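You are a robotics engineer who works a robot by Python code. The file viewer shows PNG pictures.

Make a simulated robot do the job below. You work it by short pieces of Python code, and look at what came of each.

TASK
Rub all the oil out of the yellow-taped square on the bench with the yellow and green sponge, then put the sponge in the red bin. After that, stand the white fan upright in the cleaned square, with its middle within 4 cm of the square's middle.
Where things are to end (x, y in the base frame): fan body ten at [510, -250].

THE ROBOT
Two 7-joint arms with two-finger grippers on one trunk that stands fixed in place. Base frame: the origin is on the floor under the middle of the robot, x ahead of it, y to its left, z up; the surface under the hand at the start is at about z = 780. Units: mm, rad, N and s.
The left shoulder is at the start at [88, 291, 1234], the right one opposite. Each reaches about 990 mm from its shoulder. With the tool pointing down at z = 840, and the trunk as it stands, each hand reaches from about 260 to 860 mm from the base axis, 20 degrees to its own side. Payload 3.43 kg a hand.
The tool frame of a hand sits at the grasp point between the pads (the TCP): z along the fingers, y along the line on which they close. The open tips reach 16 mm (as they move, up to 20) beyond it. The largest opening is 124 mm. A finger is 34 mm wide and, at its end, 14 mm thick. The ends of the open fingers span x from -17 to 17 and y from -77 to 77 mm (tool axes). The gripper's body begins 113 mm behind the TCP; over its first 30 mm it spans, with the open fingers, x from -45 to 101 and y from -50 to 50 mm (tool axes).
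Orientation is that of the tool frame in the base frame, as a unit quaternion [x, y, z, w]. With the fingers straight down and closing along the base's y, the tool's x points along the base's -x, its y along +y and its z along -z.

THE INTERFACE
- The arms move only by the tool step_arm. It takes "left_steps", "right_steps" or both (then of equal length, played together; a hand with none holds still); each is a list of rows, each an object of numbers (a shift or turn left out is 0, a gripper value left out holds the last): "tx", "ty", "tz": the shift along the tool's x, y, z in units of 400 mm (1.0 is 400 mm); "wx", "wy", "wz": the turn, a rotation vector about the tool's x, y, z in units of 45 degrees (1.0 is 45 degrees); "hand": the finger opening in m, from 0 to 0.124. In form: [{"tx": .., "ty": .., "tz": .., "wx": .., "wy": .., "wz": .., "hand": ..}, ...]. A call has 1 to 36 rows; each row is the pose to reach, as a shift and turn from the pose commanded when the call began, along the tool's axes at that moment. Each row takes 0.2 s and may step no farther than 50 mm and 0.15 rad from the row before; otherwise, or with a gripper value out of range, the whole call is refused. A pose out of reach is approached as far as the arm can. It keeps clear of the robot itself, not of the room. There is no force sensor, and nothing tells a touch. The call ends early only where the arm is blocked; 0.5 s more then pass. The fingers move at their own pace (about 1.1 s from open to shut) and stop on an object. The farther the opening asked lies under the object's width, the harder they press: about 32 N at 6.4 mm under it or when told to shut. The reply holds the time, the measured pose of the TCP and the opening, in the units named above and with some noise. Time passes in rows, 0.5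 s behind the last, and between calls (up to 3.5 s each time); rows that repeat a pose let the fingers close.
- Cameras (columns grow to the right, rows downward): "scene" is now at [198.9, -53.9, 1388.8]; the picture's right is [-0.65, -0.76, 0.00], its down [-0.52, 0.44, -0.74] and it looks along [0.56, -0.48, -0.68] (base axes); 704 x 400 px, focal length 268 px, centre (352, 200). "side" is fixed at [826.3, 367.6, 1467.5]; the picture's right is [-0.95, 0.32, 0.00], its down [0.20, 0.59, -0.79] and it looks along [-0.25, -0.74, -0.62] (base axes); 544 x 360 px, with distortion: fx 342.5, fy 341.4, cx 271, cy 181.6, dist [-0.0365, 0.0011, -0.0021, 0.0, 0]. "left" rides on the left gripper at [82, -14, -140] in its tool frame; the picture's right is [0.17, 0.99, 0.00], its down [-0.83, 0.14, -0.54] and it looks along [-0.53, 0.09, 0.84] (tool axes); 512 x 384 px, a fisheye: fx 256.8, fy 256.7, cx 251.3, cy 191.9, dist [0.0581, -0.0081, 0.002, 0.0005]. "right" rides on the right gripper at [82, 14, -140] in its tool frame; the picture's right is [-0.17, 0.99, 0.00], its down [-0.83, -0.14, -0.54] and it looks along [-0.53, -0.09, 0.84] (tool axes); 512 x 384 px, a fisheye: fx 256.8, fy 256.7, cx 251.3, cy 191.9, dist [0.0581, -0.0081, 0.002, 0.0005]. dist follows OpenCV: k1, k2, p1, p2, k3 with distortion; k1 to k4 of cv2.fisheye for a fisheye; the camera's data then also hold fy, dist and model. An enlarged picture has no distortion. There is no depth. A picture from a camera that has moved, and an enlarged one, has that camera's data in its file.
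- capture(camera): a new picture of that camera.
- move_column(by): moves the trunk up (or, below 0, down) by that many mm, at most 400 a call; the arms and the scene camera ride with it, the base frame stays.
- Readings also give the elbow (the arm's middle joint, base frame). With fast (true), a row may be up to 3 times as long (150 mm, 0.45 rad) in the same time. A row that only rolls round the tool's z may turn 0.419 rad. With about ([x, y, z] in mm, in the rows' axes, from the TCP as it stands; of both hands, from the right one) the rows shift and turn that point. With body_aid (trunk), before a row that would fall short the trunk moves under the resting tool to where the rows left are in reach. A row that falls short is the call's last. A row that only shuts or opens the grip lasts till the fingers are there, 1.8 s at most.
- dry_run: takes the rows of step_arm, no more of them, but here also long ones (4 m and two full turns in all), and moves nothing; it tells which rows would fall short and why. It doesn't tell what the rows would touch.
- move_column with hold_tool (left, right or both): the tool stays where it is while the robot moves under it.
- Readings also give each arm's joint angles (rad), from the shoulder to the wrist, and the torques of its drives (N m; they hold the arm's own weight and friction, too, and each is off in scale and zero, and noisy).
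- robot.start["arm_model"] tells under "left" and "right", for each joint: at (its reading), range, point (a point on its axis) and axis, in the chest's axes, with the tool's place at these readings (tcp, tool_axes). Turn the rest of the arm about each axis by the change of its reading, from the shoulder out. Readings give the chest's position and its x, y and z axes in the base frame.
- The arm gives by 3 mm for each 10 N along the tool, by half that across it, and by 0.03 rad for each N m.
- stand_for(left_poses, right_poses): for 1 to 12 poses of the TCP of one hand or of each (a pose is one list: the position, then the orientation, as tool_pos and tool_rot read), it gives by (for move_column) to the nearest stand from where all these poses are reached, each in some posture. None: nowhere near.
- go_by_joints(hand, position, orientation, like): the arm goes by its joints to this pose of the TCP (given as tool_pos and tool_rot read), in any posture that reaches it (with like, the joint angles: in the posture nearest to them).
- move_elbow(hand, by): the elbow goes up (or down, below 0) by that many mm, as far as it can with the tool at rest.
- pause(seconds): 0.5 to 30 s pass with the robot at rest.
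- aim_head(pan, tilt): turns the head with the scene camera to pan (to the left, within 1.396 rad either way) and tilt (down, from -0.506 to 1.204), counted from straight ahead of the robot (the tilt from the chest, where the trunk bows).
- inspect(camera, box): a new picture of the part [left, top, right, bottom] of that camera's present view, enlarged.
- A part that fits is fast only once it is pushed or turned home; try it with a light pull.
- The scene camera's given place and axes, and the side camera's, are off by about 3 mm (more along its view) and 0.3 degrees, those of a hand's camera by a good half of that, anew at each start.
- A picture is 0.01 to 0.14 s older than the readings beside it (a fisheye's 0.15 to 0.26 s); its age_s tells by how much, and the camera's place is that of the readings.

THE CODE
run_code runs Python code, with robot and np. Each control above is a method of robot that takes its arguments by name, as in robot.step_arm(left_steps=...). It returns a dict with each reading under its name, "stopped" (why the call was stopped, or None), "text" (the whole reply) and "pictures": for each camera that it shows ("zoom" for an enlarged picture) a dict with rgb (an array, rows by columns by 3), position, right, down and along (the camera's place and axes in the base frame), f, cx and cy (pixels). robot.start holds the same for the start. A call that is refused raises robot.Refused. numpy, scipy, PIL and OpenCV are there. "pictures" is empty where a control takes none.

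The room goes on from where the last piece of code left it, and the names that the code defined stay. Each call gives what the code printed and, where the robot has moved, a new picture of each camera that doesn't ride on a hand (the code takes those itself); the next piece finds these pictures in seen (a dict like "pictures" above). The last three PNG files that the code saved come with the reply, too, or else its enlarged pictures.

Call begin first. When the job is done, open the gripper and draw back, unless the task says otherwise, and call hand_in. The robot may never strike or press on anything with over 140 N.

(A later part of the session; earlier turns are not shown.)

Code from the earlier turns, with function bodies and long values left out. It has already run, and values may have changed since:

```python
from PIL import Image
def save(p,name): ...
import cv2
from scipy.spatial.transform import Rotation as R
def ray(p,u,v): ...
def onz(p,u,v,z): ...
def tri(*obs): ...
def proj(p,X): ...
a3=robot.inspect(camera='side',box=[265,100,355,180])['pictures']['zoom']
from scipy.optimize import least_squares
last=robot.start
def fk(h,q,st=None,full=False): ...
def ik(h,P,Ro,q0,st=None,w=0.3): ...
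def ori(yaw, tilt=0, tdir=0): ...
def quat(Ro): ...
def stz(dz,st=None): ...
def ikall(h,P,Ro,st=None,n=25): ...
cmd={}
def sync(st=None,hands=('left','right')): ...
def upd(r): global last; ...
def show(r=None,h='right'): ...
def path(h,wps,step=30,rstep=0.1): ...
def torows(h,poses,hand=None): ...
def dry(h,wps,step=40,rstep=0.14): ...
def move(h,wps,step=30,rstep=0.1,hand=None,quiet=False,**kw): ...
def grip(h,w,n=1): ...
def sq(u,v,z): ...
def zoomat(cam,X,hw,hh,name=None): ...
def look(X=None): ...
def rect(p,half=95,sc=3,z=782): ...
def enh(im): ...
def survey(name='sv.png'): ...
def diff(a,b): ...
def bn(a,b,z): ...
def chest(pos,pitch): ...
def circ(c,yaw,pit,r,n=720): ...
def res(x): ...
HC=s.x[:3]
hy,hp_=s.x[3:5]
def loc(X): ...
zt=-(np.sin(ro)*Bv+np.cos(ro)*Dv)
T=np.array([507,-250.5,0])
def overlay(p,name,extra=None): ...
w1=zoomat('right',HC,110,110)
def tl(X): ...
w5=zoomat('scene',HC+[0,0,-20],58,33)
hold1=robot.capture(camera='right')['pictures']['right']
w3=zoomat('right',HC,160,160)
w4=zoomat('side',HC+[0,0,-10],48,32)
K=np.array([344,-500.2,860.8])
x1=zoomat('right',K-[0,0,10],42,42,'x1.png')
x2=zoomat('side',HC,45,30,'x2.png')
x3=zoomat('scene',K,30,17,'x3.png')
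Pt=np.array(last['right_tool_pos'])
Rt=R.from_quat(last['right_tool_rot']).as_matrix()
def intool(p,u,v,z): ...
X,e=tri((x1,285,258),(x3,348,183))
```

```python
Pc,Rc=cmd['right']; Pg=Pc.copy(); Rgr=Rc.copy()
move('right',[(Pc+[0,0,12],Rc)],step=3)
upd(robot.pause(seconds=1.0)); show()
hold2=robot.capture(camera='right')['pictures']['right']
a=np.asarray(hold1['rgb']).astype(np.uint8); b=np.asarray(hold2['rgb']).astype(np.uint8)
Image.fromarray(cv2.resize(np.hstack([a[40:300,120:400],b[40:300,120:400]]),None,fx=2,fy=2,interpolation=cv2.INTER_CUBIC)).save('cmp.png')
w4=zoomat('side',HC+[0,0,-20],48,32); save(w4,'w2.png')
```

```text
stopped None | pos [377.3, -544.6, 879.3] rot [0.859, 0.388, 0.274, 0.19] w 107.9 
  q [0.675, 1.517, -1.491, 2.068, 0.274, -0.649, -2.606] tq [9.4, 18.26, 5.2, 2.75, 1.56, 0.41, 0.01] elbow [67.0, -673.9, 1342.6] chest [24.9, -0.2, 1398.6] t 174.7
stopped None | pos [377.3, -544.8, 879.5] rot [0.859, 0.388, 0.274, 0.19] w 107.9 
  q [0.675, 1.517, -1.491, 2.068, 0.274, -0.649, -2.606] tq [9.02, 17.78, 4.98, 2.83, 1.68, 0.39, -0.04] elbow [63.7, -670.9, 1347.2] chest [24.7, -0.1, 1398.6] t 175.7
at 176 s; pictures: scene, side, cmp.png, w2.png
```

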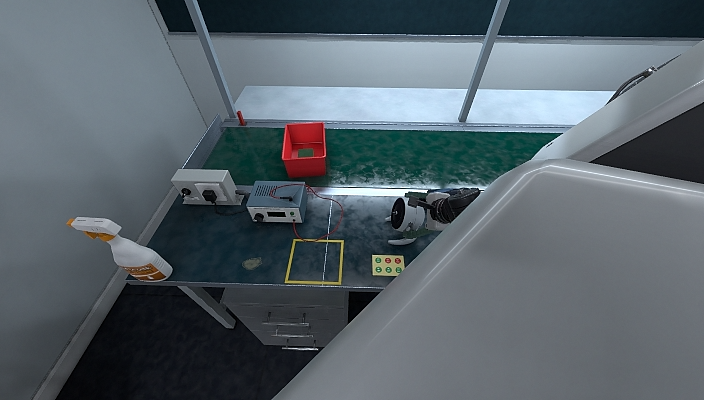

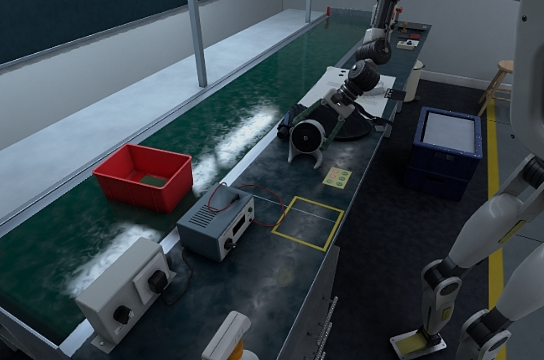

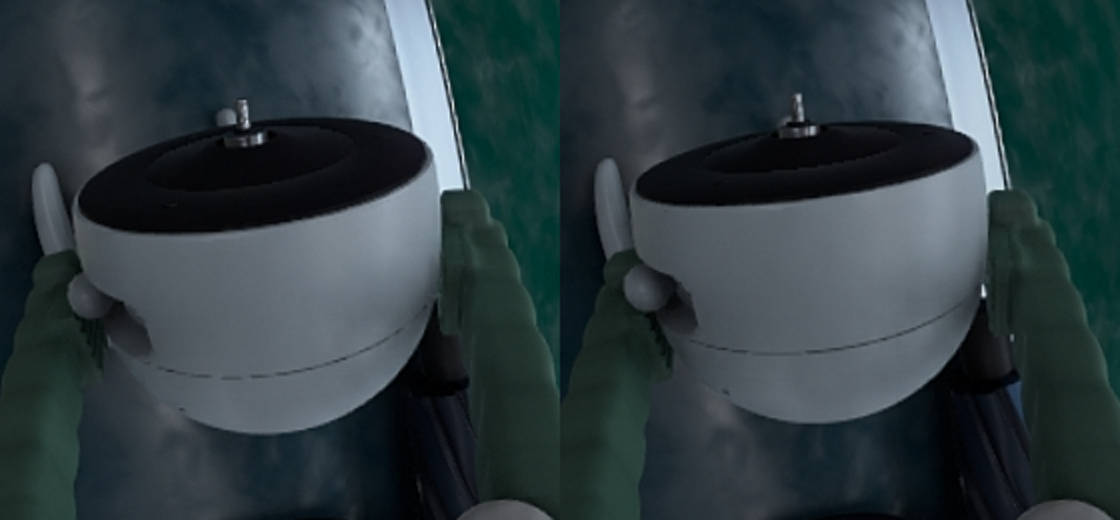

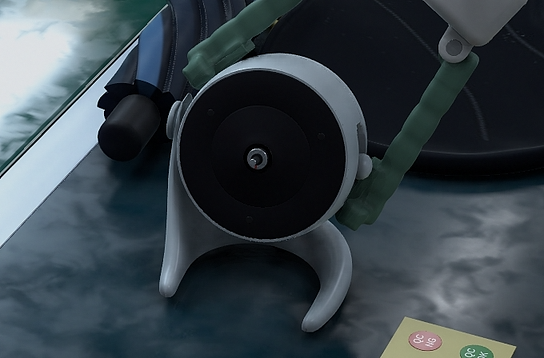

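```python
move('right',[(Pg+[0,0,6],Rgr)],step=2)
w4=zoomat('side',HC+[0,0,-20],48,32); save(w4,'w1.png')
grip('right',0.106); grip('right',0.112); grip('right',0.118); grip('right',0.124)
upd(robot.pause(seconds=1.0))
w3=zoomat('right',HC,160,160); overlay(w3,'w0.png')
w4=zoomat('side',HC+[0,0,-20],48,32); save(w4,'w2.png')
```

```text
stopped None | pos [378.5, -545.3, 875.6] rot [0.859, 0.388, 0.276, 0.188] w 107.9 
  q [0.672, 1.508, -1.492, 2.054, 0.278, -0.642, -2.606] tq [6.99, 16.5, 4.19, 3.77, 1.2, 0.83, -0.08] elbow [67.6, -672.3, 1341.4] chest [24.5, -0.0, 1398.7] t 176.5
stopped None | pos [378.0, -545.7, 875.3] rot [0.86, 0.385, 0.277, 0.189] w 107.9 
  q [0.67, 1.508, -1.494, 2.053, 0.284, -0.641, -2.606] tq [6.4, 15.68, 3.35, 4.0, 0.77, 0.81, -0.06] elbow [67.6, -672.3, 1341.4] chest [24.4, 0.1, 1398.7] t 177.1
stopped None | pos [375.5, -544.7, 875.1] rot [0.86, 0.385, 0.277, 0.189] w 112.2 
  q [0.67, 1.506, -1.494, 2.054, 0.286, -0.644, -2.608] tq [7.44, 17.1, 4.57, 2.02, 1.15, 0.28, -0.01] elbow [67.6, -672.3, 1341.4] chest [24.5, 0.1, 1398.6] t 177.9
stopped None | pos [375.5, -544.7, 875.0] rot [0.86, 0.385, 0.277, 0.189] w 118.2 
  q [0.67, 1.506, -1.494, 2.054, 0.286, -0.642, -2.608] tq [7.44, 16.93, 4.18, 2.54, 1.23, 0.31, -0.05] elbow [67.6, -672.3, 1341.4] chest [24.5, 0.2, 1398.6] t 178.5
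stopped None | pos [375.5, -544.7, 875.0] rot [0.86, 0.385, 0.277, 0.189] w 123.8 
  q [0.67, 1.506, -1.494, 2.054, 0.286, -0.642, -2.608] tq [7.41, 17.39, 3.92, 2.6, 1.21, 0.34, -0.03] elbow [67.6, -672.3, 1341.4] chest [24.5, 0.2, 1398.6] t 179.1
at 180 s; pictures: scene, side, w1.png, w0.png, w2.png
```

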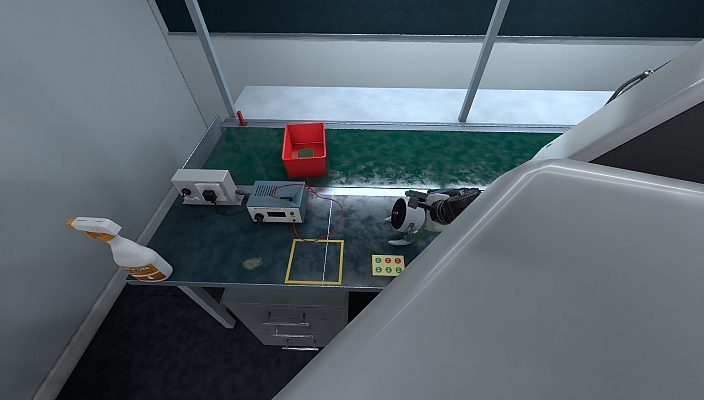

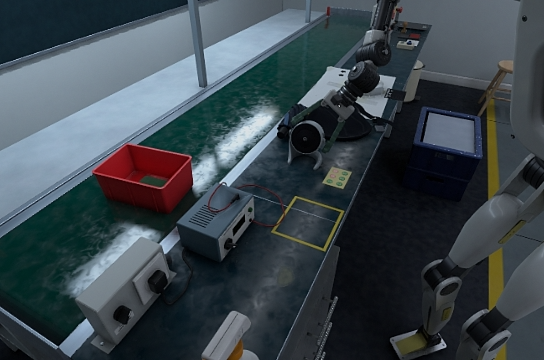

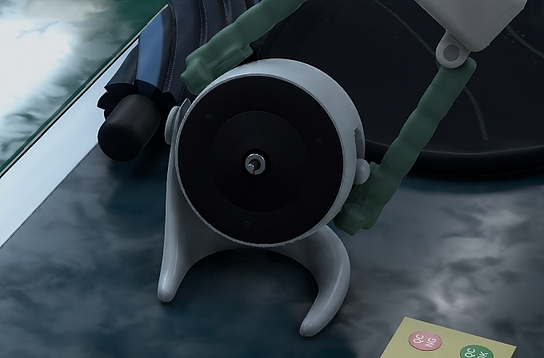

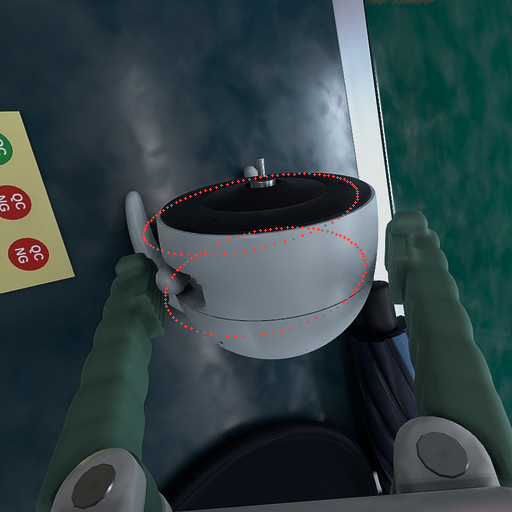

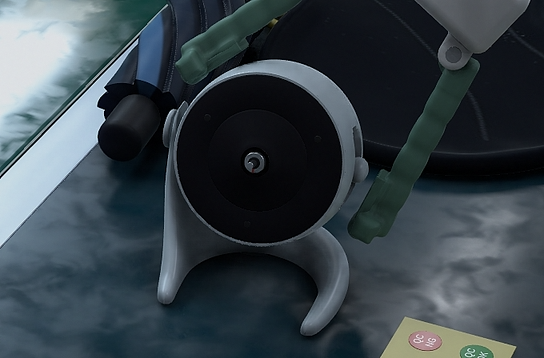

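```python
sync(hands=('right',))
P0=cmd['right'][0].copy()
move('right',[(P0-45*zt,Rgr)],step=8)
y1=zoomat('right',HC,110,110,'y1.png')
move('right',[(P0-110*zt,Rgr)],step=12)
y2=zoomat('right',HC,90,90,'y2.png')
y3=zoomat('side',HC+[0,0,-20],48,32,'y3.png')
y4=zoomat('scene',HC+[0,0,-20],58,33)
```

```text
stopped None | pos [346.3, -541.1, 908.0] rot [0.86, 0.385, 0.276, 0.189] w 123.8 
  q [0.632, 1.606, -1.515, 2.182, 0.365, -0.661, -2.648] tq [5.68, 17.19, 3.8, 2.79, 1.29, 0.32, -0.06] elbow [51.2, -677.6, 1376.6] chest [24.4, 0.3, 1398.6] t 181.7
stopped None | pos [309.0, -532.8, 958.0] rot [0.86, 0.385, 0.275, 0.19] w 123.8 
  q [0.579, 1.747, -1.564, 2.354, 0.497, -0.667, -2.731] tq [3.65, 17.92, 2.63, 3.7, 1.23, 0.52, -0.05] elbow [35.6, -675.6, 1428.9] chest [24.4, 0.3, 1398.6] t 183.4
at 183 s; pictures: scene, side, y1.png, y2.png, y3.png
```

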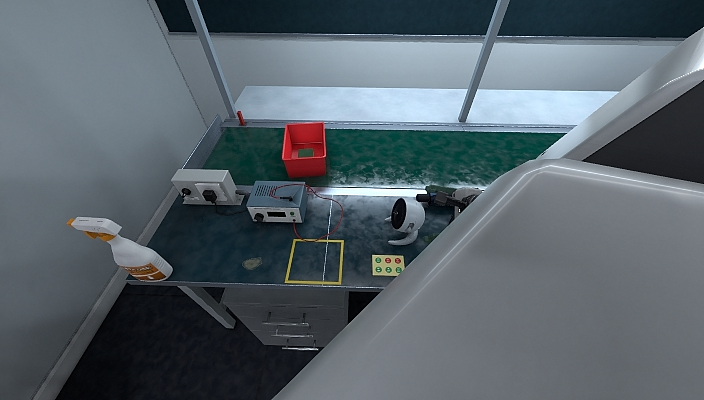

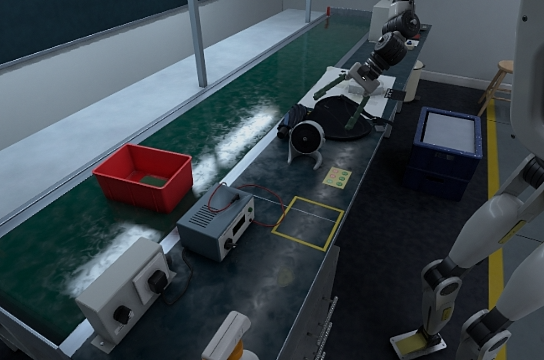

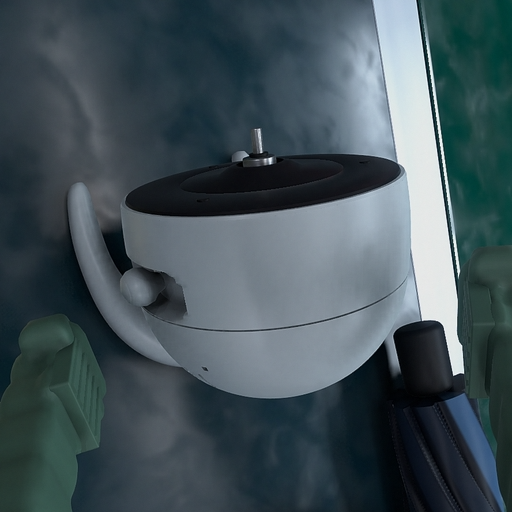

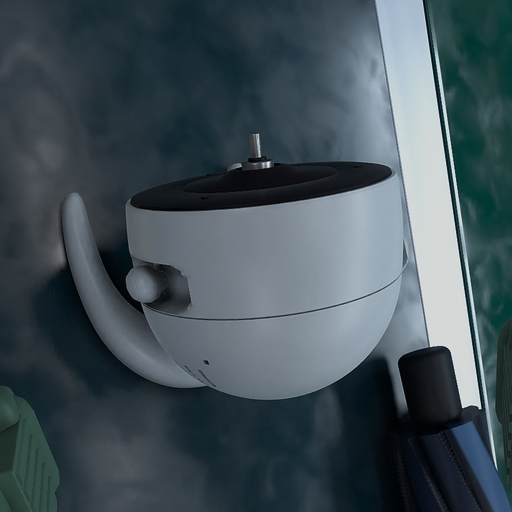

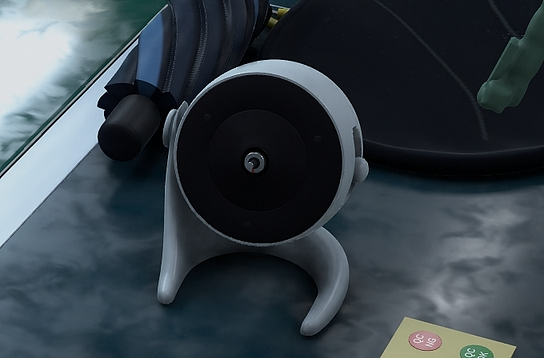

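```python
def cres(P,obs):
    out=[]
    for p,pts in obs:
        uv=proj(p,P)
        for q in pts:
            d=np.linalg.norm(uv-q,axis=1); i=np.argmin(d); t=uv[(i+1)%719]-uv[i-1]; t/=np.linalg.norm(t)
            out.append((q[0]-uv[i,0])*t[1]-(q[1]-uv[i,1])*t[0])
    return out
rim=[(y1,[(121,204),(140,215),(200,218),(280,211),(350,198),(395,181),(405,169),(380,156),(320,154),(170,175)]),(y2,[(126,204),(170,211),(250,207),(330,195),(380,182),(396,171),(350,161),(170,183)])]
seam=[(y1,[(150,316),(200,327),(260,330),(320,321),(370,305),(405,281)]),(y2,[(146,309),(200,319),(260,318),(320,308),(370,293),(402,274)])]
def res(x):
    c=np.array([x[0],x[1],x[5]]); P1,a=circ(c,x[2],hp_,x[3]); P2,_=circ(c+a*x[6],x[2],hp_,x[4])
    return np.r_[cres(P1,seam),cres(P2,rim),0.7*(x[5]-866.9)]
s=least_squares(res,[386,-543,0.87,53.5,51,867,36],x_scale=[1,1,.02,1,1,1,1]); print(s.x,np.degrees(s.x[2]),np.abs(s.fun).mean())
HC=np.array([s.x[0],s.x[1],s.x[5]]); hy=s.x[2]; A=circ(HC,hy,hp_,1)[1]; Bv=np.array([-np.sin(hy),np.cos(hy),0]); Dv=np.cross(A,Bv)
KN=tri((y1,140,287),(y2,145,283),(y3,357,171))[0]; print('knob',KN,loc(KN))
overlay(y2,'y2.png')
def gframe(ro,ph):
    ro,ph=np.radians([ro,ph]); z0=-(np.sin(ro)*Bv+np.cos(ro)*Dv)
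    z=np.cos(ph)*z0+np.sin(ph)*A; x=np.cos(ph)*A-np.sin(ph)*z0
    return np.stack([x,np.cross(z,x),z],1)
Rf=gframe(37,33); xt,yt,zt=Rf.T; G=HC+1*zt
print(Rf); print('knob in tool',tl(KN),'pivot',tl(HC-4*A-66*Bv-2*Dv))
print('lower tip corners',[(G+Rf@np.array([x,y,16])).round(1) for x in (-17,17) for y in (-77,-62)])
# foot centre line, from two views
for uv in [(78,215),(88,265),(110,315),(140,355)]:
    o,d=ray(y2,*uv); print(uv,[(z,proj(y3,o+d*(z-o[2])/d[2])[0].round(0).tolist()) for z in (790,796,802,808)],onz(y2,*uv,796))
pre=G-105*zt
Ah=np.array([np.cos(hy),np.sin(hy),0]); mid=HC+6*Ah-7*Bv; sh=T-mid; sh[2]=0
dry('right',[(pre,Rf),(G,Rf),(G+[0,0,50],Rf),(G+sh+[0,0,50],Rf),(G+sh,Rf),(pre+sh,Rf)],step=25)
```

```text
[ 385.82 -543.27    0.88   56.2    52.52  866.05   35.17] 50.15057532253441 0.5319521768284452
knob [ 347.6 -500.5  873.5] [10.3 56.7  4.3]
[[ 0.16  0.49  0.86]
 [ 0.71 -0.66  0.24]
 [ 0.69  0.57 -0.45]]
knob in tool [ 29.1 -42.7 -26.9] pivot [-25.9  51.5  31.5]
lower tip corners [array([ 360.1, -500.2,  802.9]), array([ 367.4, -510.1,  811.4]), array([ 365.7, -476.1,  826.2]), array([ 373. , -486. ,  834.7])]
(78, 215) [(790, [310.0, 321.0]), (796, [314.0, 313.0]), (802, [318.0, 304.0]), (808, [322.0, 296.0])] [ 380.8  -472.67  796.  ]
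(88, 265) [(790, [325.0, 302.0]), (796, [329.0, 294.0]), (802, [333.0, 286.0]), (808, [337.0, 278.0])] [ 363.86 -487.8   796.  ]
(110, 315) [(790, [332.0, 280.0]), (796, [336.0, 272.0]), (802, [339.0, 264.0]), (808, [343.0, 257.0])] [ 349.78 -508.04  796.  ]
(140, 355) [(790, [329.0, 258.0]), (796, [333.0, 251.0]), (802, [336.0, 244.0]), (808, [340.0, 237.0])] [ 341.48 -530.11  796.  ]
right hand would fall short: row 30, 31 (row 30: joint 3, 5, 7 at its end (1 is at the shoulder); short by 12.0 mm and 0.0 rad; another posture of the arm reaches the last pose; with body_aid the robot looks for a place from which the rows are in reach)
at 183 s; pictures: scene, side, y2.png
```

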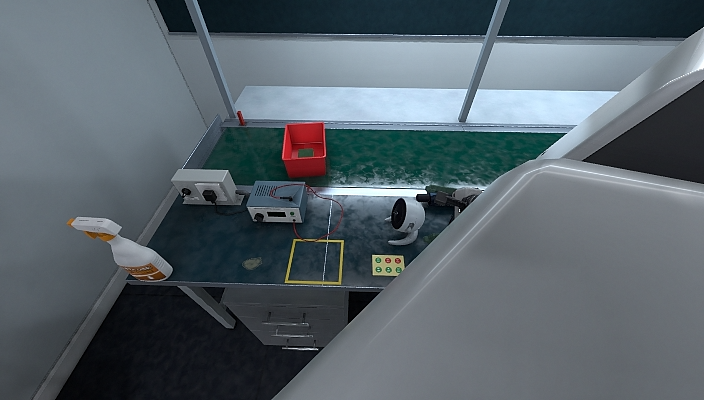

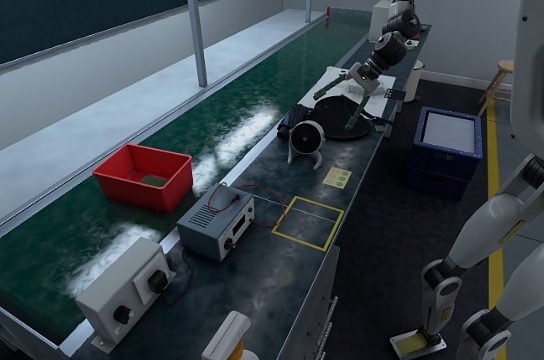

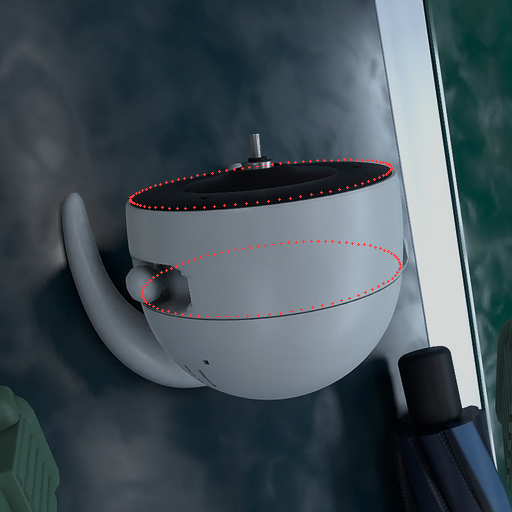

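```python
def crop(p,X,r=90,sc=3):
    u,v=proj(p,X)[0]; im=np.asarray(p['rgb']).astype(np.uint8)
    M=np.array([[sc,0,sc*(r-u)],[0,sc,sc*(r-v)]],float)
    return cv2.warpAffine(im,M,(int(2*r*sc),int(2*r*sc)),flags=cv2.INTER_CUBIC)
def gain(im,g=1.5): return np.clip(im*float(g),0,255).astype(np.uint8)
Image.fromarray(gain(np.hstack([crop(w5,K,80),crop(x3,K,160,1.5),crop(y4,KN,80)]))).save('cmp1.png')
Image.fromarray(gain(np.hstack([crop(a3,[380,-530,865],110,2.4),crop(y3,[387,-532,865],132,2)]),1.8)).save('cmp2.png')
Image.fromarray(gain(np.hstack([crop(w1,K,60,4),crop(y2,KN,80,3)]))).save('cmp3.png')
```

```text
at 183 s; pictures: cmp1.png, cmp2.png, cmp3.png
```

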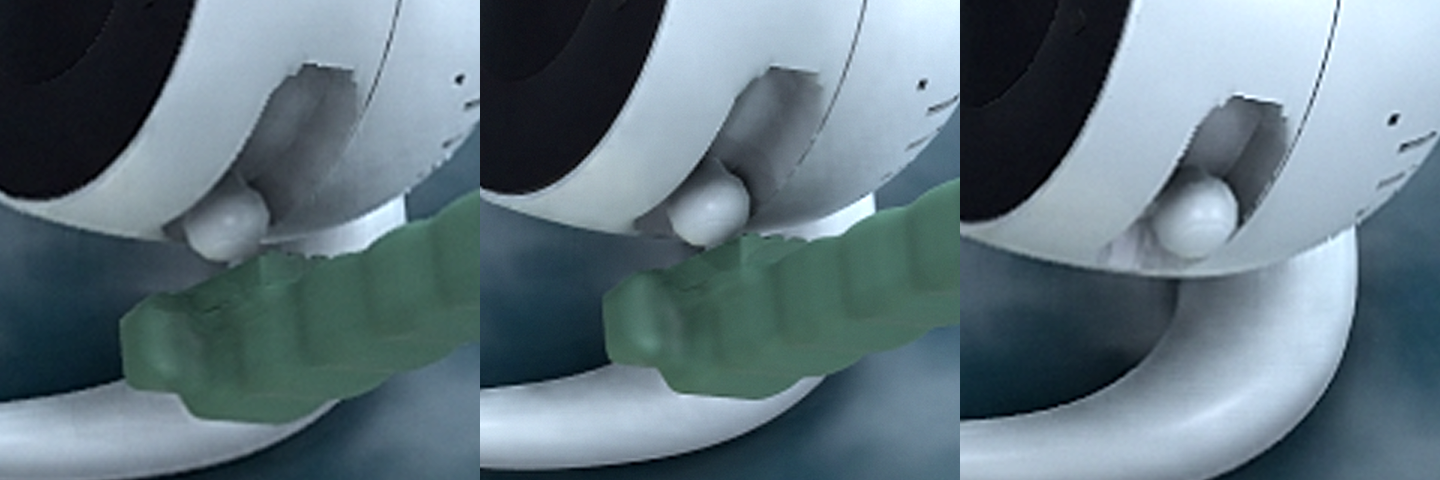

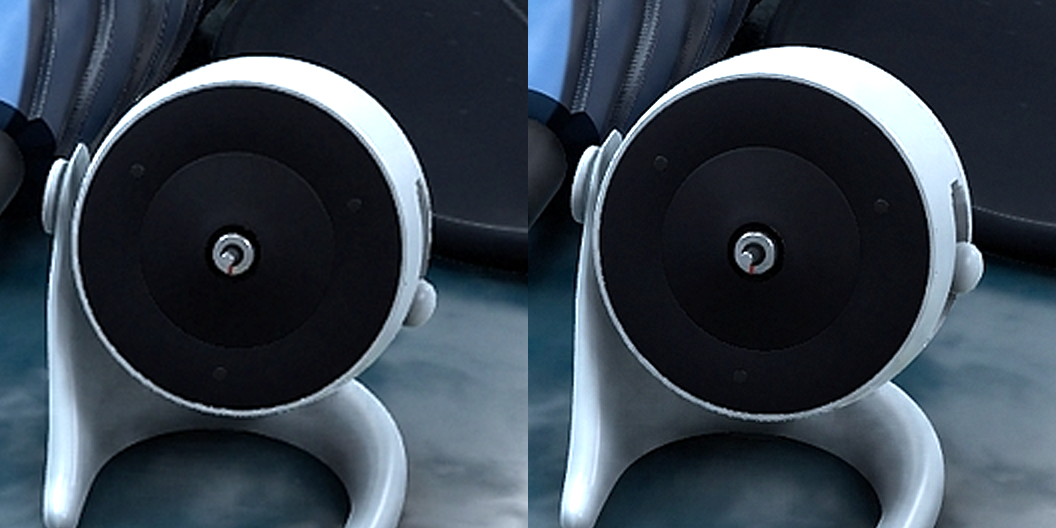

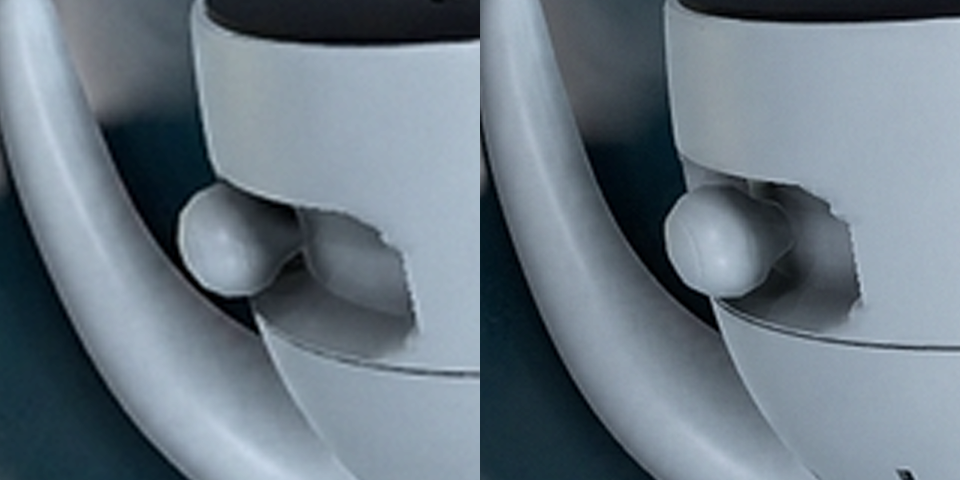

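```python
Rp=gframe(35,0); px,py,pz=Rp.T
sync(hands=('right',))
grip('right',0.0); grip('right',0.0,2)
def pol(a,r,th): return HC+a*A+r*(np.cos(np.radians(th))*Bv+np.sin(np.radians(th))*Dv)
P1=pol(12,92,33)
move('right',[(P1,Rp)],step=8)
def shots(n=''):
    Pk=pol(12,58,5)
    a=zoomat('right',Pk,60,60,'a'+n+'.png'); b=zoomat('side',Pk,45,30); c=zoomat('scene',Pk,58,33)
    Image.fromarray(gain(np.asarray(b['rgb']),1.7)).save('b'+n+'.png'); save(c,'c'+n+'.png')
    return a,b,c
sa,sb,sc_=shots()
```

```text
stopped None | pos [309.0, -532.3, 958.3] rot [0.858, 0.388, 0.275, 0.194] w 0.0 
  q [0.579, 1.742, -1.567, 2.358, 0.511, -0.679, -2.749] tq [3.92, 17.12, 2.66, 3.2, 1.17, 0.45, -0.01] elbow [35.1, -677.6, 1425.2] chest [24.5, 0.2, 1398.6] t 184.7
stopped None | pos [308.9, -532.3, 958.2] rot [0.858, 0.388, 0.275, 0.194] w 0.0 
  q [0.578, 1.742, -1.567, 2.358, 0.511, -0.679, -2.749] tq [4.17, 17.14, 2.71, 3.1, 1.19, 0.41, -0.03] elbow [35.1, -677.6, 1425.2] chest [24.5, 0.2, 1398.6] t 185.2
stopped None | pos [323.6, -496.4, 917.9] rot [0.873, 0.355, 0.267, 0.202] w 0.0 
  q [0.572, 1.534, -1.562, 2.321, 0.613, -0.867, -2.826] tq [5.64, 16.32, 2.92, 4.52, 1.08, 0.4, -0.05] elbow [56.6, -673.1, 1349.8] chest [24.7, 0.2, 1398.6] t 187.0
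at 187 s; pictures: scene, side, a.png, b.png, c.png
```

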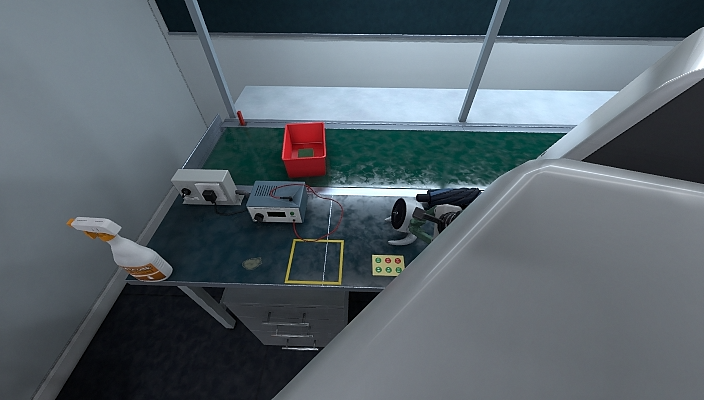

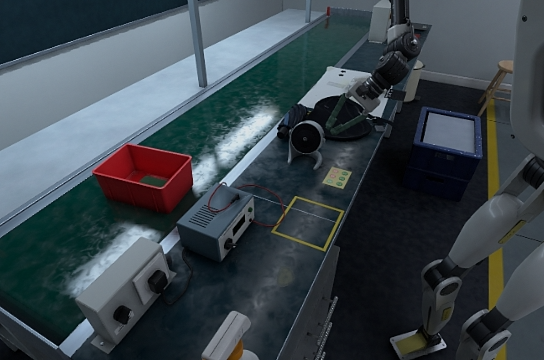

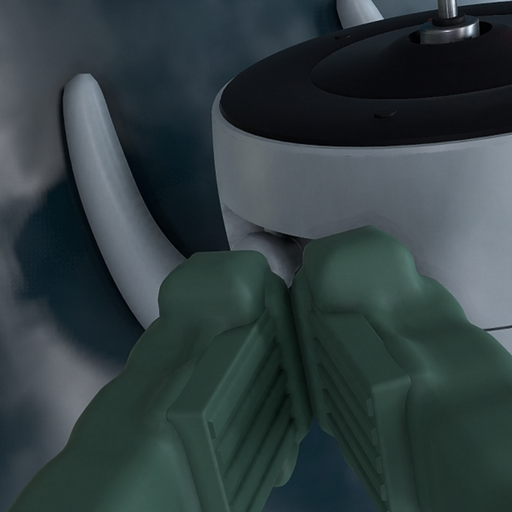

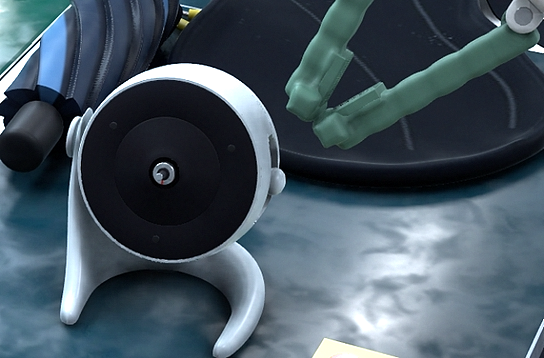

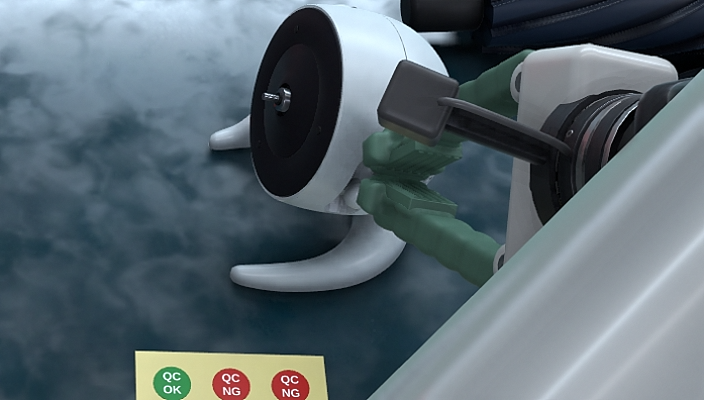

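```python
def onA(p,u,v,a):
    o,d=ray(p,u,v); t=(a-(o-HC)@A)/(d@A); return loc(o+d*t)
def polar(l,b=(0,0)): 
    y,z=l[1]-b[0],l[2]-b[1]; return (round(float(np.hypot(y,z)),1),round(float(np.degrees(np.arctan2(z,y))),1))
bias=onA(sb,163,172,44)[1:]; print('side bias',bias)
k=onA(sb,277,181,12); print('knob side',k,polar(k,bias))
print('TCP local',loc(last['right_tool_pos']))
Pt=np.array(last['right_tool_pos'])
for uv in [(286,104),(290,110),(310,122),(286,88)]:
    l_=onA(sb,*uv,27); l_[1:]-=bias; X=HC+l_[0]*A+l_[1]*Bv+l_[2]*Dv
    print(uv,l_,polar(l_),'tool',(Rp.T@(X-Pt)).round(1))
for p,uv in ((y1,(140,287)),(y2,(145,283))):
    pass
X,e=tri((y1,140,287),(y2,145,283),(sa,268,268)); print('knob hand',loc(X),polar(loc(X)),e)
# first place of the lever, in the first model's axes
HC0=np.array([378.87,-541.6,866.93]); hy0=np.radians(54.54); A0=circ(HC0,hy0,hp_,1)[1]; B0v=np.array([-np.sin(hy0),np.cos(hy0),0]); D0=np.cross(A0,B0v)
def onA0(p,u,v,a):
    o,d=ray(p,u,v); X=o+d*(a-(o-HC0)@A0)/(d@A0)-HC0; return np.array([X@A0,X@B0v,X@D0])
b0=onA0(a3,260,174,44)[1:]; print('first, side',polar(onA0(a3,338,196,12),b0),b0)
```

```text
side bias [2.  5.6]
knob side [12.  59.6  5.7] (57.6, 0.1)
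TCP local [13.3 77.8 50.3]
(286, 104) [27.  57.7 45.8] (73.7, 38.4) tool [13.7 13.9 15.2]
(290, 110) [27.  60.4 43. ] (74.1, 35.4) tool [13.7 10.1 15.9]
(310, 122) [27.  72.3 38.5] (81.9, 28.0) tool [13.7 -2.2 12.8]
(286, 88) [27.  56.2 54.3] (78.1, 44.0) tool [13.7 20.   9.1]
knob hand [10.2 56.   3.5] (56.1, 3.6) [0.3, 0.2, 0.4]
first, side (57.5, -14.6) [0.66 4.47]
at 187 s; pictures: none, as the robot has not moved
```

```python
Rp=gframe(44,0); px,py,pz=Rp.T
def edge(r,th,a=11): return pol(a,r,th)-11.5*py-12.5*pz
dry('right',[(edge(70,28),Rp),(edge(62,20),Rp),(edge(61.5,5),Rp),(edge(61.5,-6),Rp),(edge(80,-4),Rp)],step=8)
move('right',[(edge(72,28),Rp)],step=5,rstep=0.05)
move('right',[(edge(63,18),Rp)],step=3)
def where():
    P=np.array(last['right_tool_pos']); Rt=R.from_quat(last['right_tool_rot']).as_matrix()
    l_=loc(P+Rt@[0,11.5,12.5]); print('edge',l_,polar(l_))
where()
sa,sb,sc_=shots()
```

```text
right hand would fall short: row 2, 3, 4, 5, 6, 7, 8, 9, 10, 11, 12, 13 (row 2: joint 7 at its end (1 is at the shoulder); short by 5.0 mm and 0.052 rad; another posture of the arm reaches the last pose; with body_aid the robot looks for a place from which the rows are in reach)
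stopped None | pos [322.9, -494.6, 912.1] rot [0.866, 0.349, 0.279, 0.223] w 0.0 
  q [0.665, 1.461, -1.749, 2.297, 0.857, -0.873, -3.0] tq [5.0, 15.16, 2.56, 5.62, 1.11, 0.51, -0.05] elbow [66.3, -670.7, 1321.1] chest [23.8, 0.1, 1399.0] t 187.8
stopped None | pos [327.7, -493.1, 900.1] rot [0.866, 0.348, 0.28, 0.225] w 0.0 
  q [0.663, 1.426, -1.74, 2.258, 0.845, -0.878, -2.985] tq [5.6, 15.06, 2.48, 4.73, 1.26, 0.68, -0.07] elbow [69.0, -662.9, 1312.5] chest [23.6, 0.2, 1399.0] t 189.2
edge [12.5 60.  29. ] (66.6, 25.8)
at 189 s; pictures: scene, side, a.png, b.png, c.png
```

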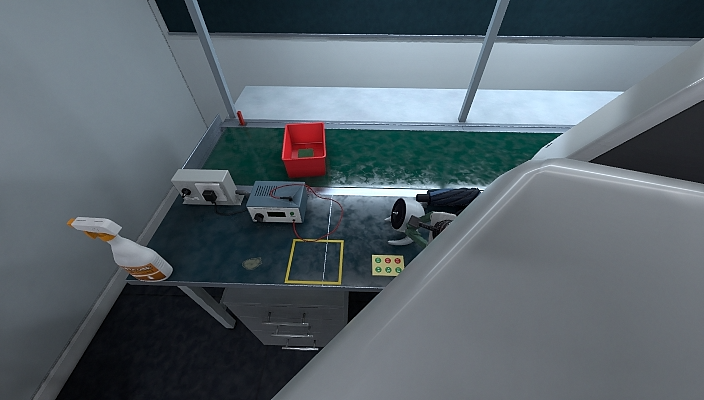

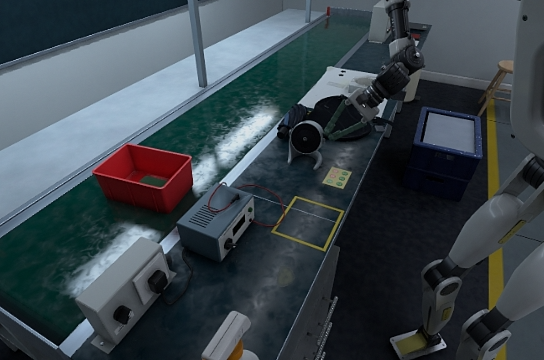

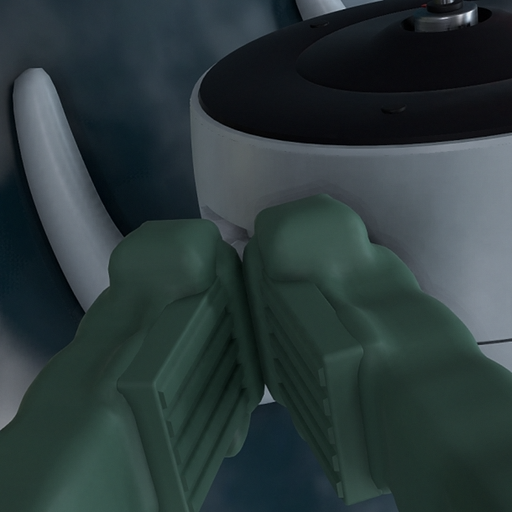

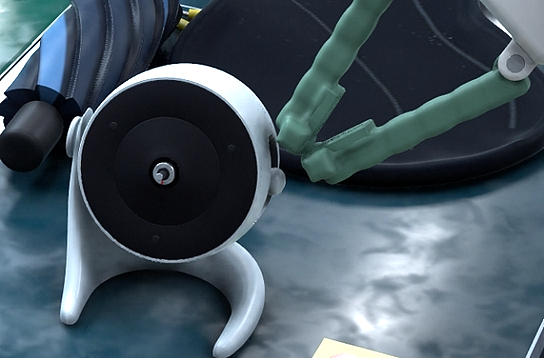

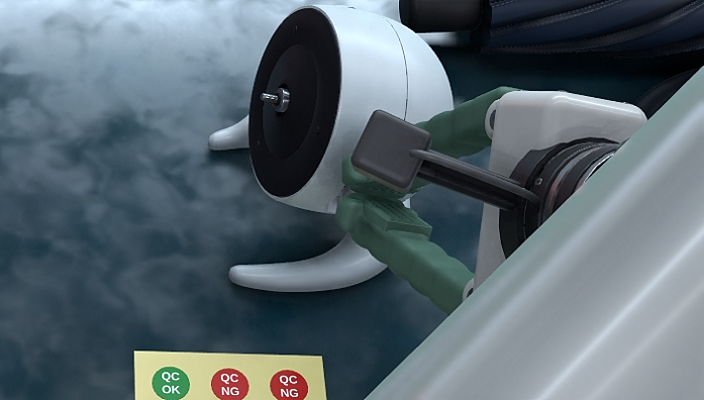

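```python
sync(hands=('right',))
P0,Rc=cmd['right']
Pb=P0-50*pz
move('right',[(Pb,Rc)],step=8); sync(hands=('right',))
def rollz(Ro,deg): return Ro@R.from_euler('z',deg,degrees=True).as_matrix()
Rp2=rollz(Rp,180)
r=dry('right',[(Pb,rollz(Rp,60)),(Pb,rollz(Rp,120)),(Pb,Rp2),(edge(72,28),Rp2),(edge(61.5,5),Rp2),(edge(61.5,-6),Rp2),(edge(80,-4),Rp2)],step=20)
if 'every row is in reach' in r['text']:
    move('right',[(Pb,rollz(Rp,60)),(Pb,rollz(Rp,120)),(Pb,Rp2)],rstep=0.14)
    move('right',[(edge(76,30),Rp2)],step=8)
    def where():
        P=np.array(last['right_tool_pos']); Rt=R.from_quat(last['right_tool_rot']).as_matrix()
        l_=loc(P+Rt@[0,-11.5,12.5]); print('edge',l_,polar(l_)); return l_
    where(); sa,sb,sc_=shots()
```

```text
STOP clock: 190.0
left_tool_pos: [421.5, 327.1, 1197.2]
left_tool_rot: [-0.259, 0.966, 0.002, -0.003]
left_width: 124.2
left_joint angles: [2.473, 0.878, -1.916, 2.189, -1.461, 0.38, -2.923]
left_joint torques: [16.41, -5.1, 8.21, -3.65, 0.33, -0.01, -0.07]
left_elbow: [271.0, 569.6, 1536.0]
right_tool_pos: [322.5, -490.4, 905.4]
right_tool_rot: [0.866, 0.348, 0.28, 0.225]
right_width: 0.0
right_joint angles: [1.04, 1.417, -2.18, 2.29, 0.958, -0.883, -3.014]
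right_joint torques: [5.97, 11.63, 2.18, 4.53, 1.17, 0.53, -0.08]
right_elbow: [88.6, -667.6, 1314.6]
right hand out of reach, approached as far as the arm can: row 2 (row 2: joint 7 at its end (1 is at the shoulder); short by 6.0 mm and 0.0 rad)
right joints allow a turn about the tool's z of: [5.934, 0.0]
trunk travel left (down, up): [-539.0, 52.0]
chest position: [26.3, -0.1, 1395.8]
chest axes: [[0.9538, 0.0001, -0.3005], [0.0, 1.0, 0.0], [0.3005, 0.0, 0.9538]]
head pan, tilt: [-0.75, 0.85]
right hand would fall short: row 24 (row 24: joint 7 at its end (1 is at the shoulder); short by 1.0 mm and 3.386 rad; another posture of the arm reaches the last pose; with body_aid the robot looks for a place from which the rows are in reach)
at 190 s; pictures: scene, side
```

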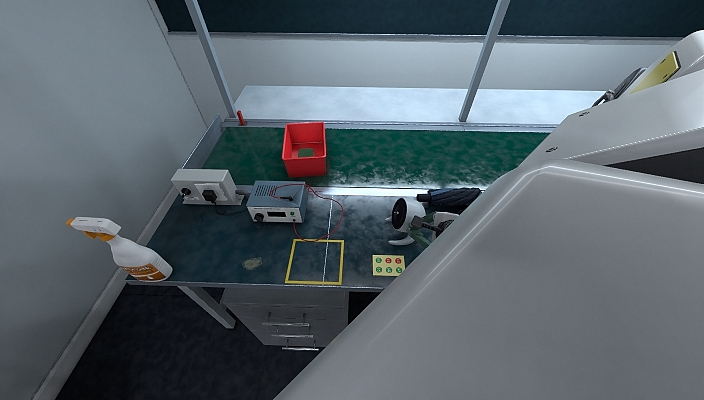

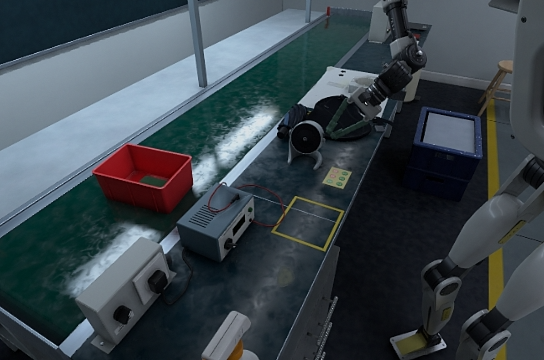

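```python
sync(hands=('right',))
def go(wps,step=10,rstep=0.1,tol=6,**kw):
    ps=path('right',wps,step,rstep); assert len(ps)<=36,len(ps)
    d=robot.dry_run(right_steps=torows('right',ps))
    if 'every row is in reach' not in d['text']: raise Exception(d['text'])
    r=move('right',wps,step,rstep,**kw)
    err=np.linalg.norm(np.array(r['right_tool_pos'])-np.array(wps[-1][0]))
    if err>tol or r['stopped']: sync(hands=('right',)); raise Exception('fell short %.1f '%err+r['text'])
    return r
go([(Pb,rollz(Rp,45))],step=8,rstep=0.12)
go([(Pb,rollz(Rp,110)),(Pb,Rp2)],rstep=0.14)
sync(hands=('right',))
dry('right',[(edge(72,28),Rp2),(edge(61.5,5),Rp2),(edge(61.5,-6),Rp2),(edge(80,-4),Rp2)],step=10)
go([(edge(76,30),Rp2)],step=8)
def where():
    P=np.array(last['right_tool_pos']); Rt=R.from_quat(last['right_tool_rot']).as_matrix()
    l_=loc(P+Rt@[0,-11.5,12.5]); print('edge',l_,polar(l_)); return l_
where(); sa,sb,sc_=shots()
```

```text
stopped None | pos [293.8, -480.0, 933.7] rot [0.917, -0.024, 0.375, 0.135] w 0.0 
  q [0.325, 1.299, -1.59, 2.395, 1.463, -0.824, -2.793] tq [3.83, 14.49, 0.75, 6.01, 0.98, 0.92, -0.06] elbow [46.6, -654.1, 1256.3] chest [25.1, -0.8, 1399.3] t 192.0
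stopped None | pos [293.9, -481.8, 933.8] rot [-0.329, 0.856, -0.271, 0.294] w 0.0 
  q [-0.152, 1.26, -1.012, 2.391, 1.276, -0.819, -0.435] tq [0.97, 13.25, 1.5, 6.96, 0.93, 0.98, -0.08] elbow [-2.7, -649.8, 1257.1] chest [24.6, 0.0, 1398.9] t 196.1
every row is in reach
stopped None | pos [321.7, -490.4, 907.0] rot [-0.334, 0.854, -0.27, 0.295] w 0.0 
  q [-0.068, 1.257, -0.997, 2.272, 1.08, -0.848, -0.255] tq [3.11, 14.65, 2.51, 6.42, 0.97, 0.74, -0.03] elbow [4.6, -649.7, 1254.5] chest [24.6, 0.0, 1398.9] t 197.5
edge [13.  66.1 37.8] (76.1, 29.8)
at 198 s; pictures: scene, side, a.png, b.png, c.png
```

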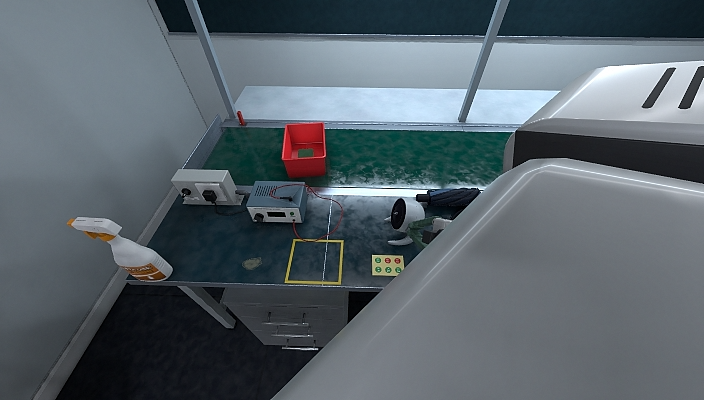

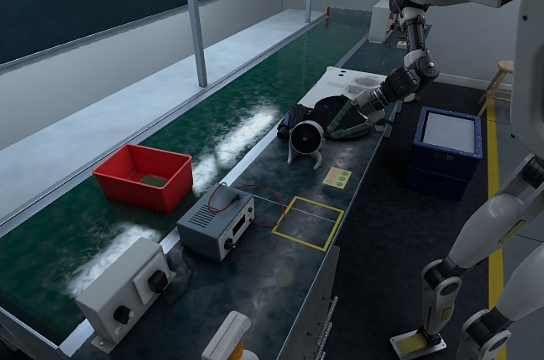

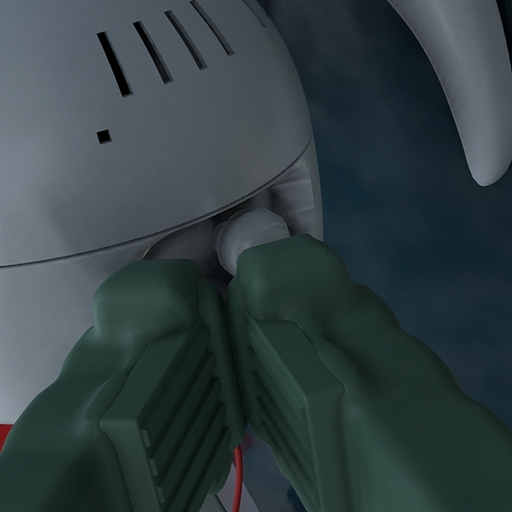

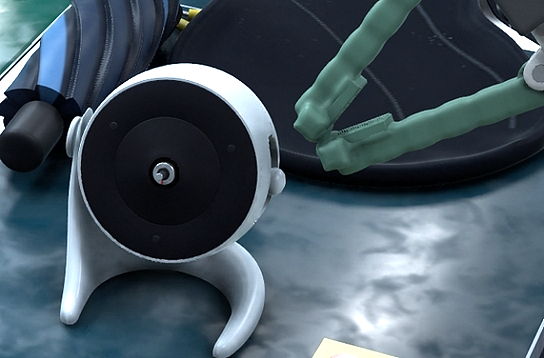

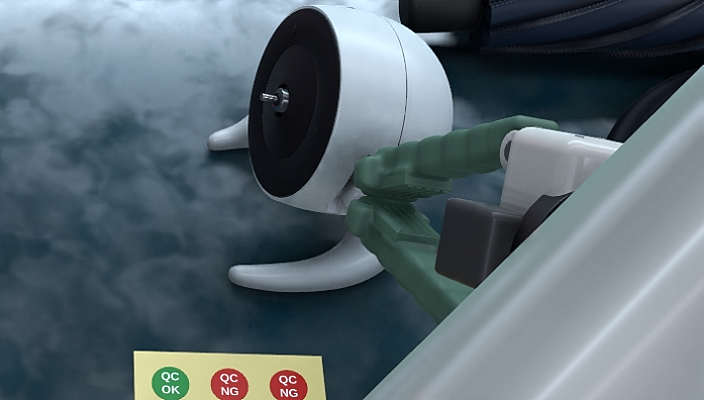

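```python
go([(edge(66,22),Rp2),(edge(62.5,14),Rp2)],step=3)
where(); sa,sb,sc_=shots()
```

```text
stopped None | pos [329.2, -487.5, 883.0] rot [-0.334, 0.854, -0.27, 0.295] w 0.0 
  q [-0.038, 1.213, -0.993, 2.201, 1.011, -0.84, -0.211] tq [3.6, 14.23, 2.61, 6.08, 1.01, 0.81, -0.03] elbow [7.5, -640.7, 1236.5] chest [24.6, 0.0, 1398.9] t 199.6
edge [11.8 62.3 12.9] (63.6, 11.7)
at 200 s; pictures: scene, side, a.png, b.png, c.png
```

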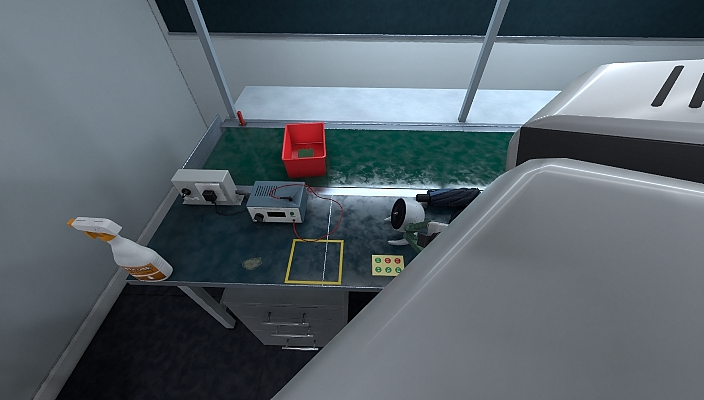

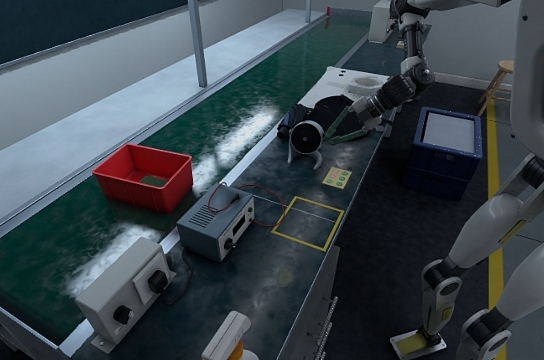

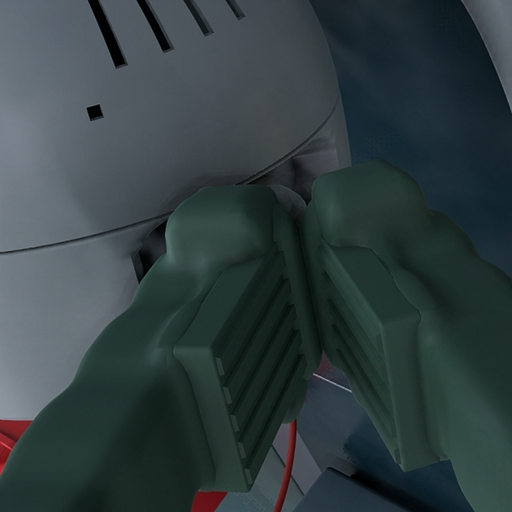

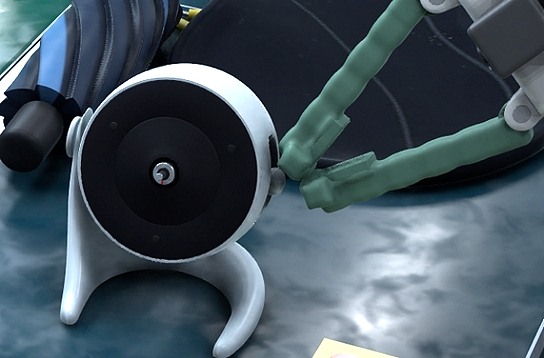

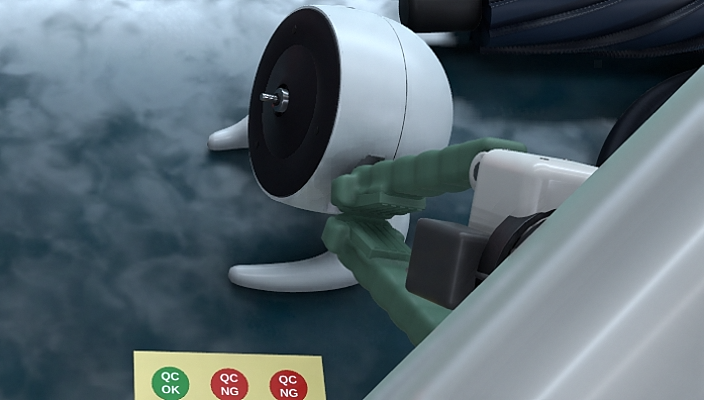

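```python
go([(edge(59,15.5),Rp2)],step=2); where()
s1=shots('1')
go([(edge(59,12),Rp2),(edge(59,8),Rp2)],step=1.5); where()
s2=shots('2')
def strip(ims,name='st.png'):
    Image.fromarray(gain(np.hstack([crop(p,pol(12,40,-5),85,3) for p in ims]),1.8)).save(name)
strip([sb,s1[1],s2[1]])
```

```text
stopped None | pos [332.3, -492.3, 885.4] rot [-0.334, 0.854, -0.27, 0.295] w 0.0 
  q [-0.033, 1.229, -0.99, 2.197, 0.99, -0.843, -0.182] tq [3.96, 14.87, 2.9, 5.92, 1.02, 0.68, -0.03] elbow [6.7, -645.3, 1241.4] chest [24.7, -0.1, 1398.9] t 200.3
edge [11.  56.8 15.7] (58.9, 15.5)
stopped None | pos [332.7, -486.8, 878.0] rot [-0.334, 0.854, -0.27, 0.295] w 0.0 
  q [-0.03, 1.203, -0.991, 2.18, 0.99, -0.836, -0.194] tq [3.43, 14.16, 2.72, 4.88, 1.19, 0.71, -0.09] elbow [5.9, -641.3, 1234.4] chest [24.4, 0.3, 1398.9] t 201.8
edge [12.8 60.   7.2] (60.4, 6.8)
at 202 s; pictures: scene, side, b2.png, c2.png, st.png
```

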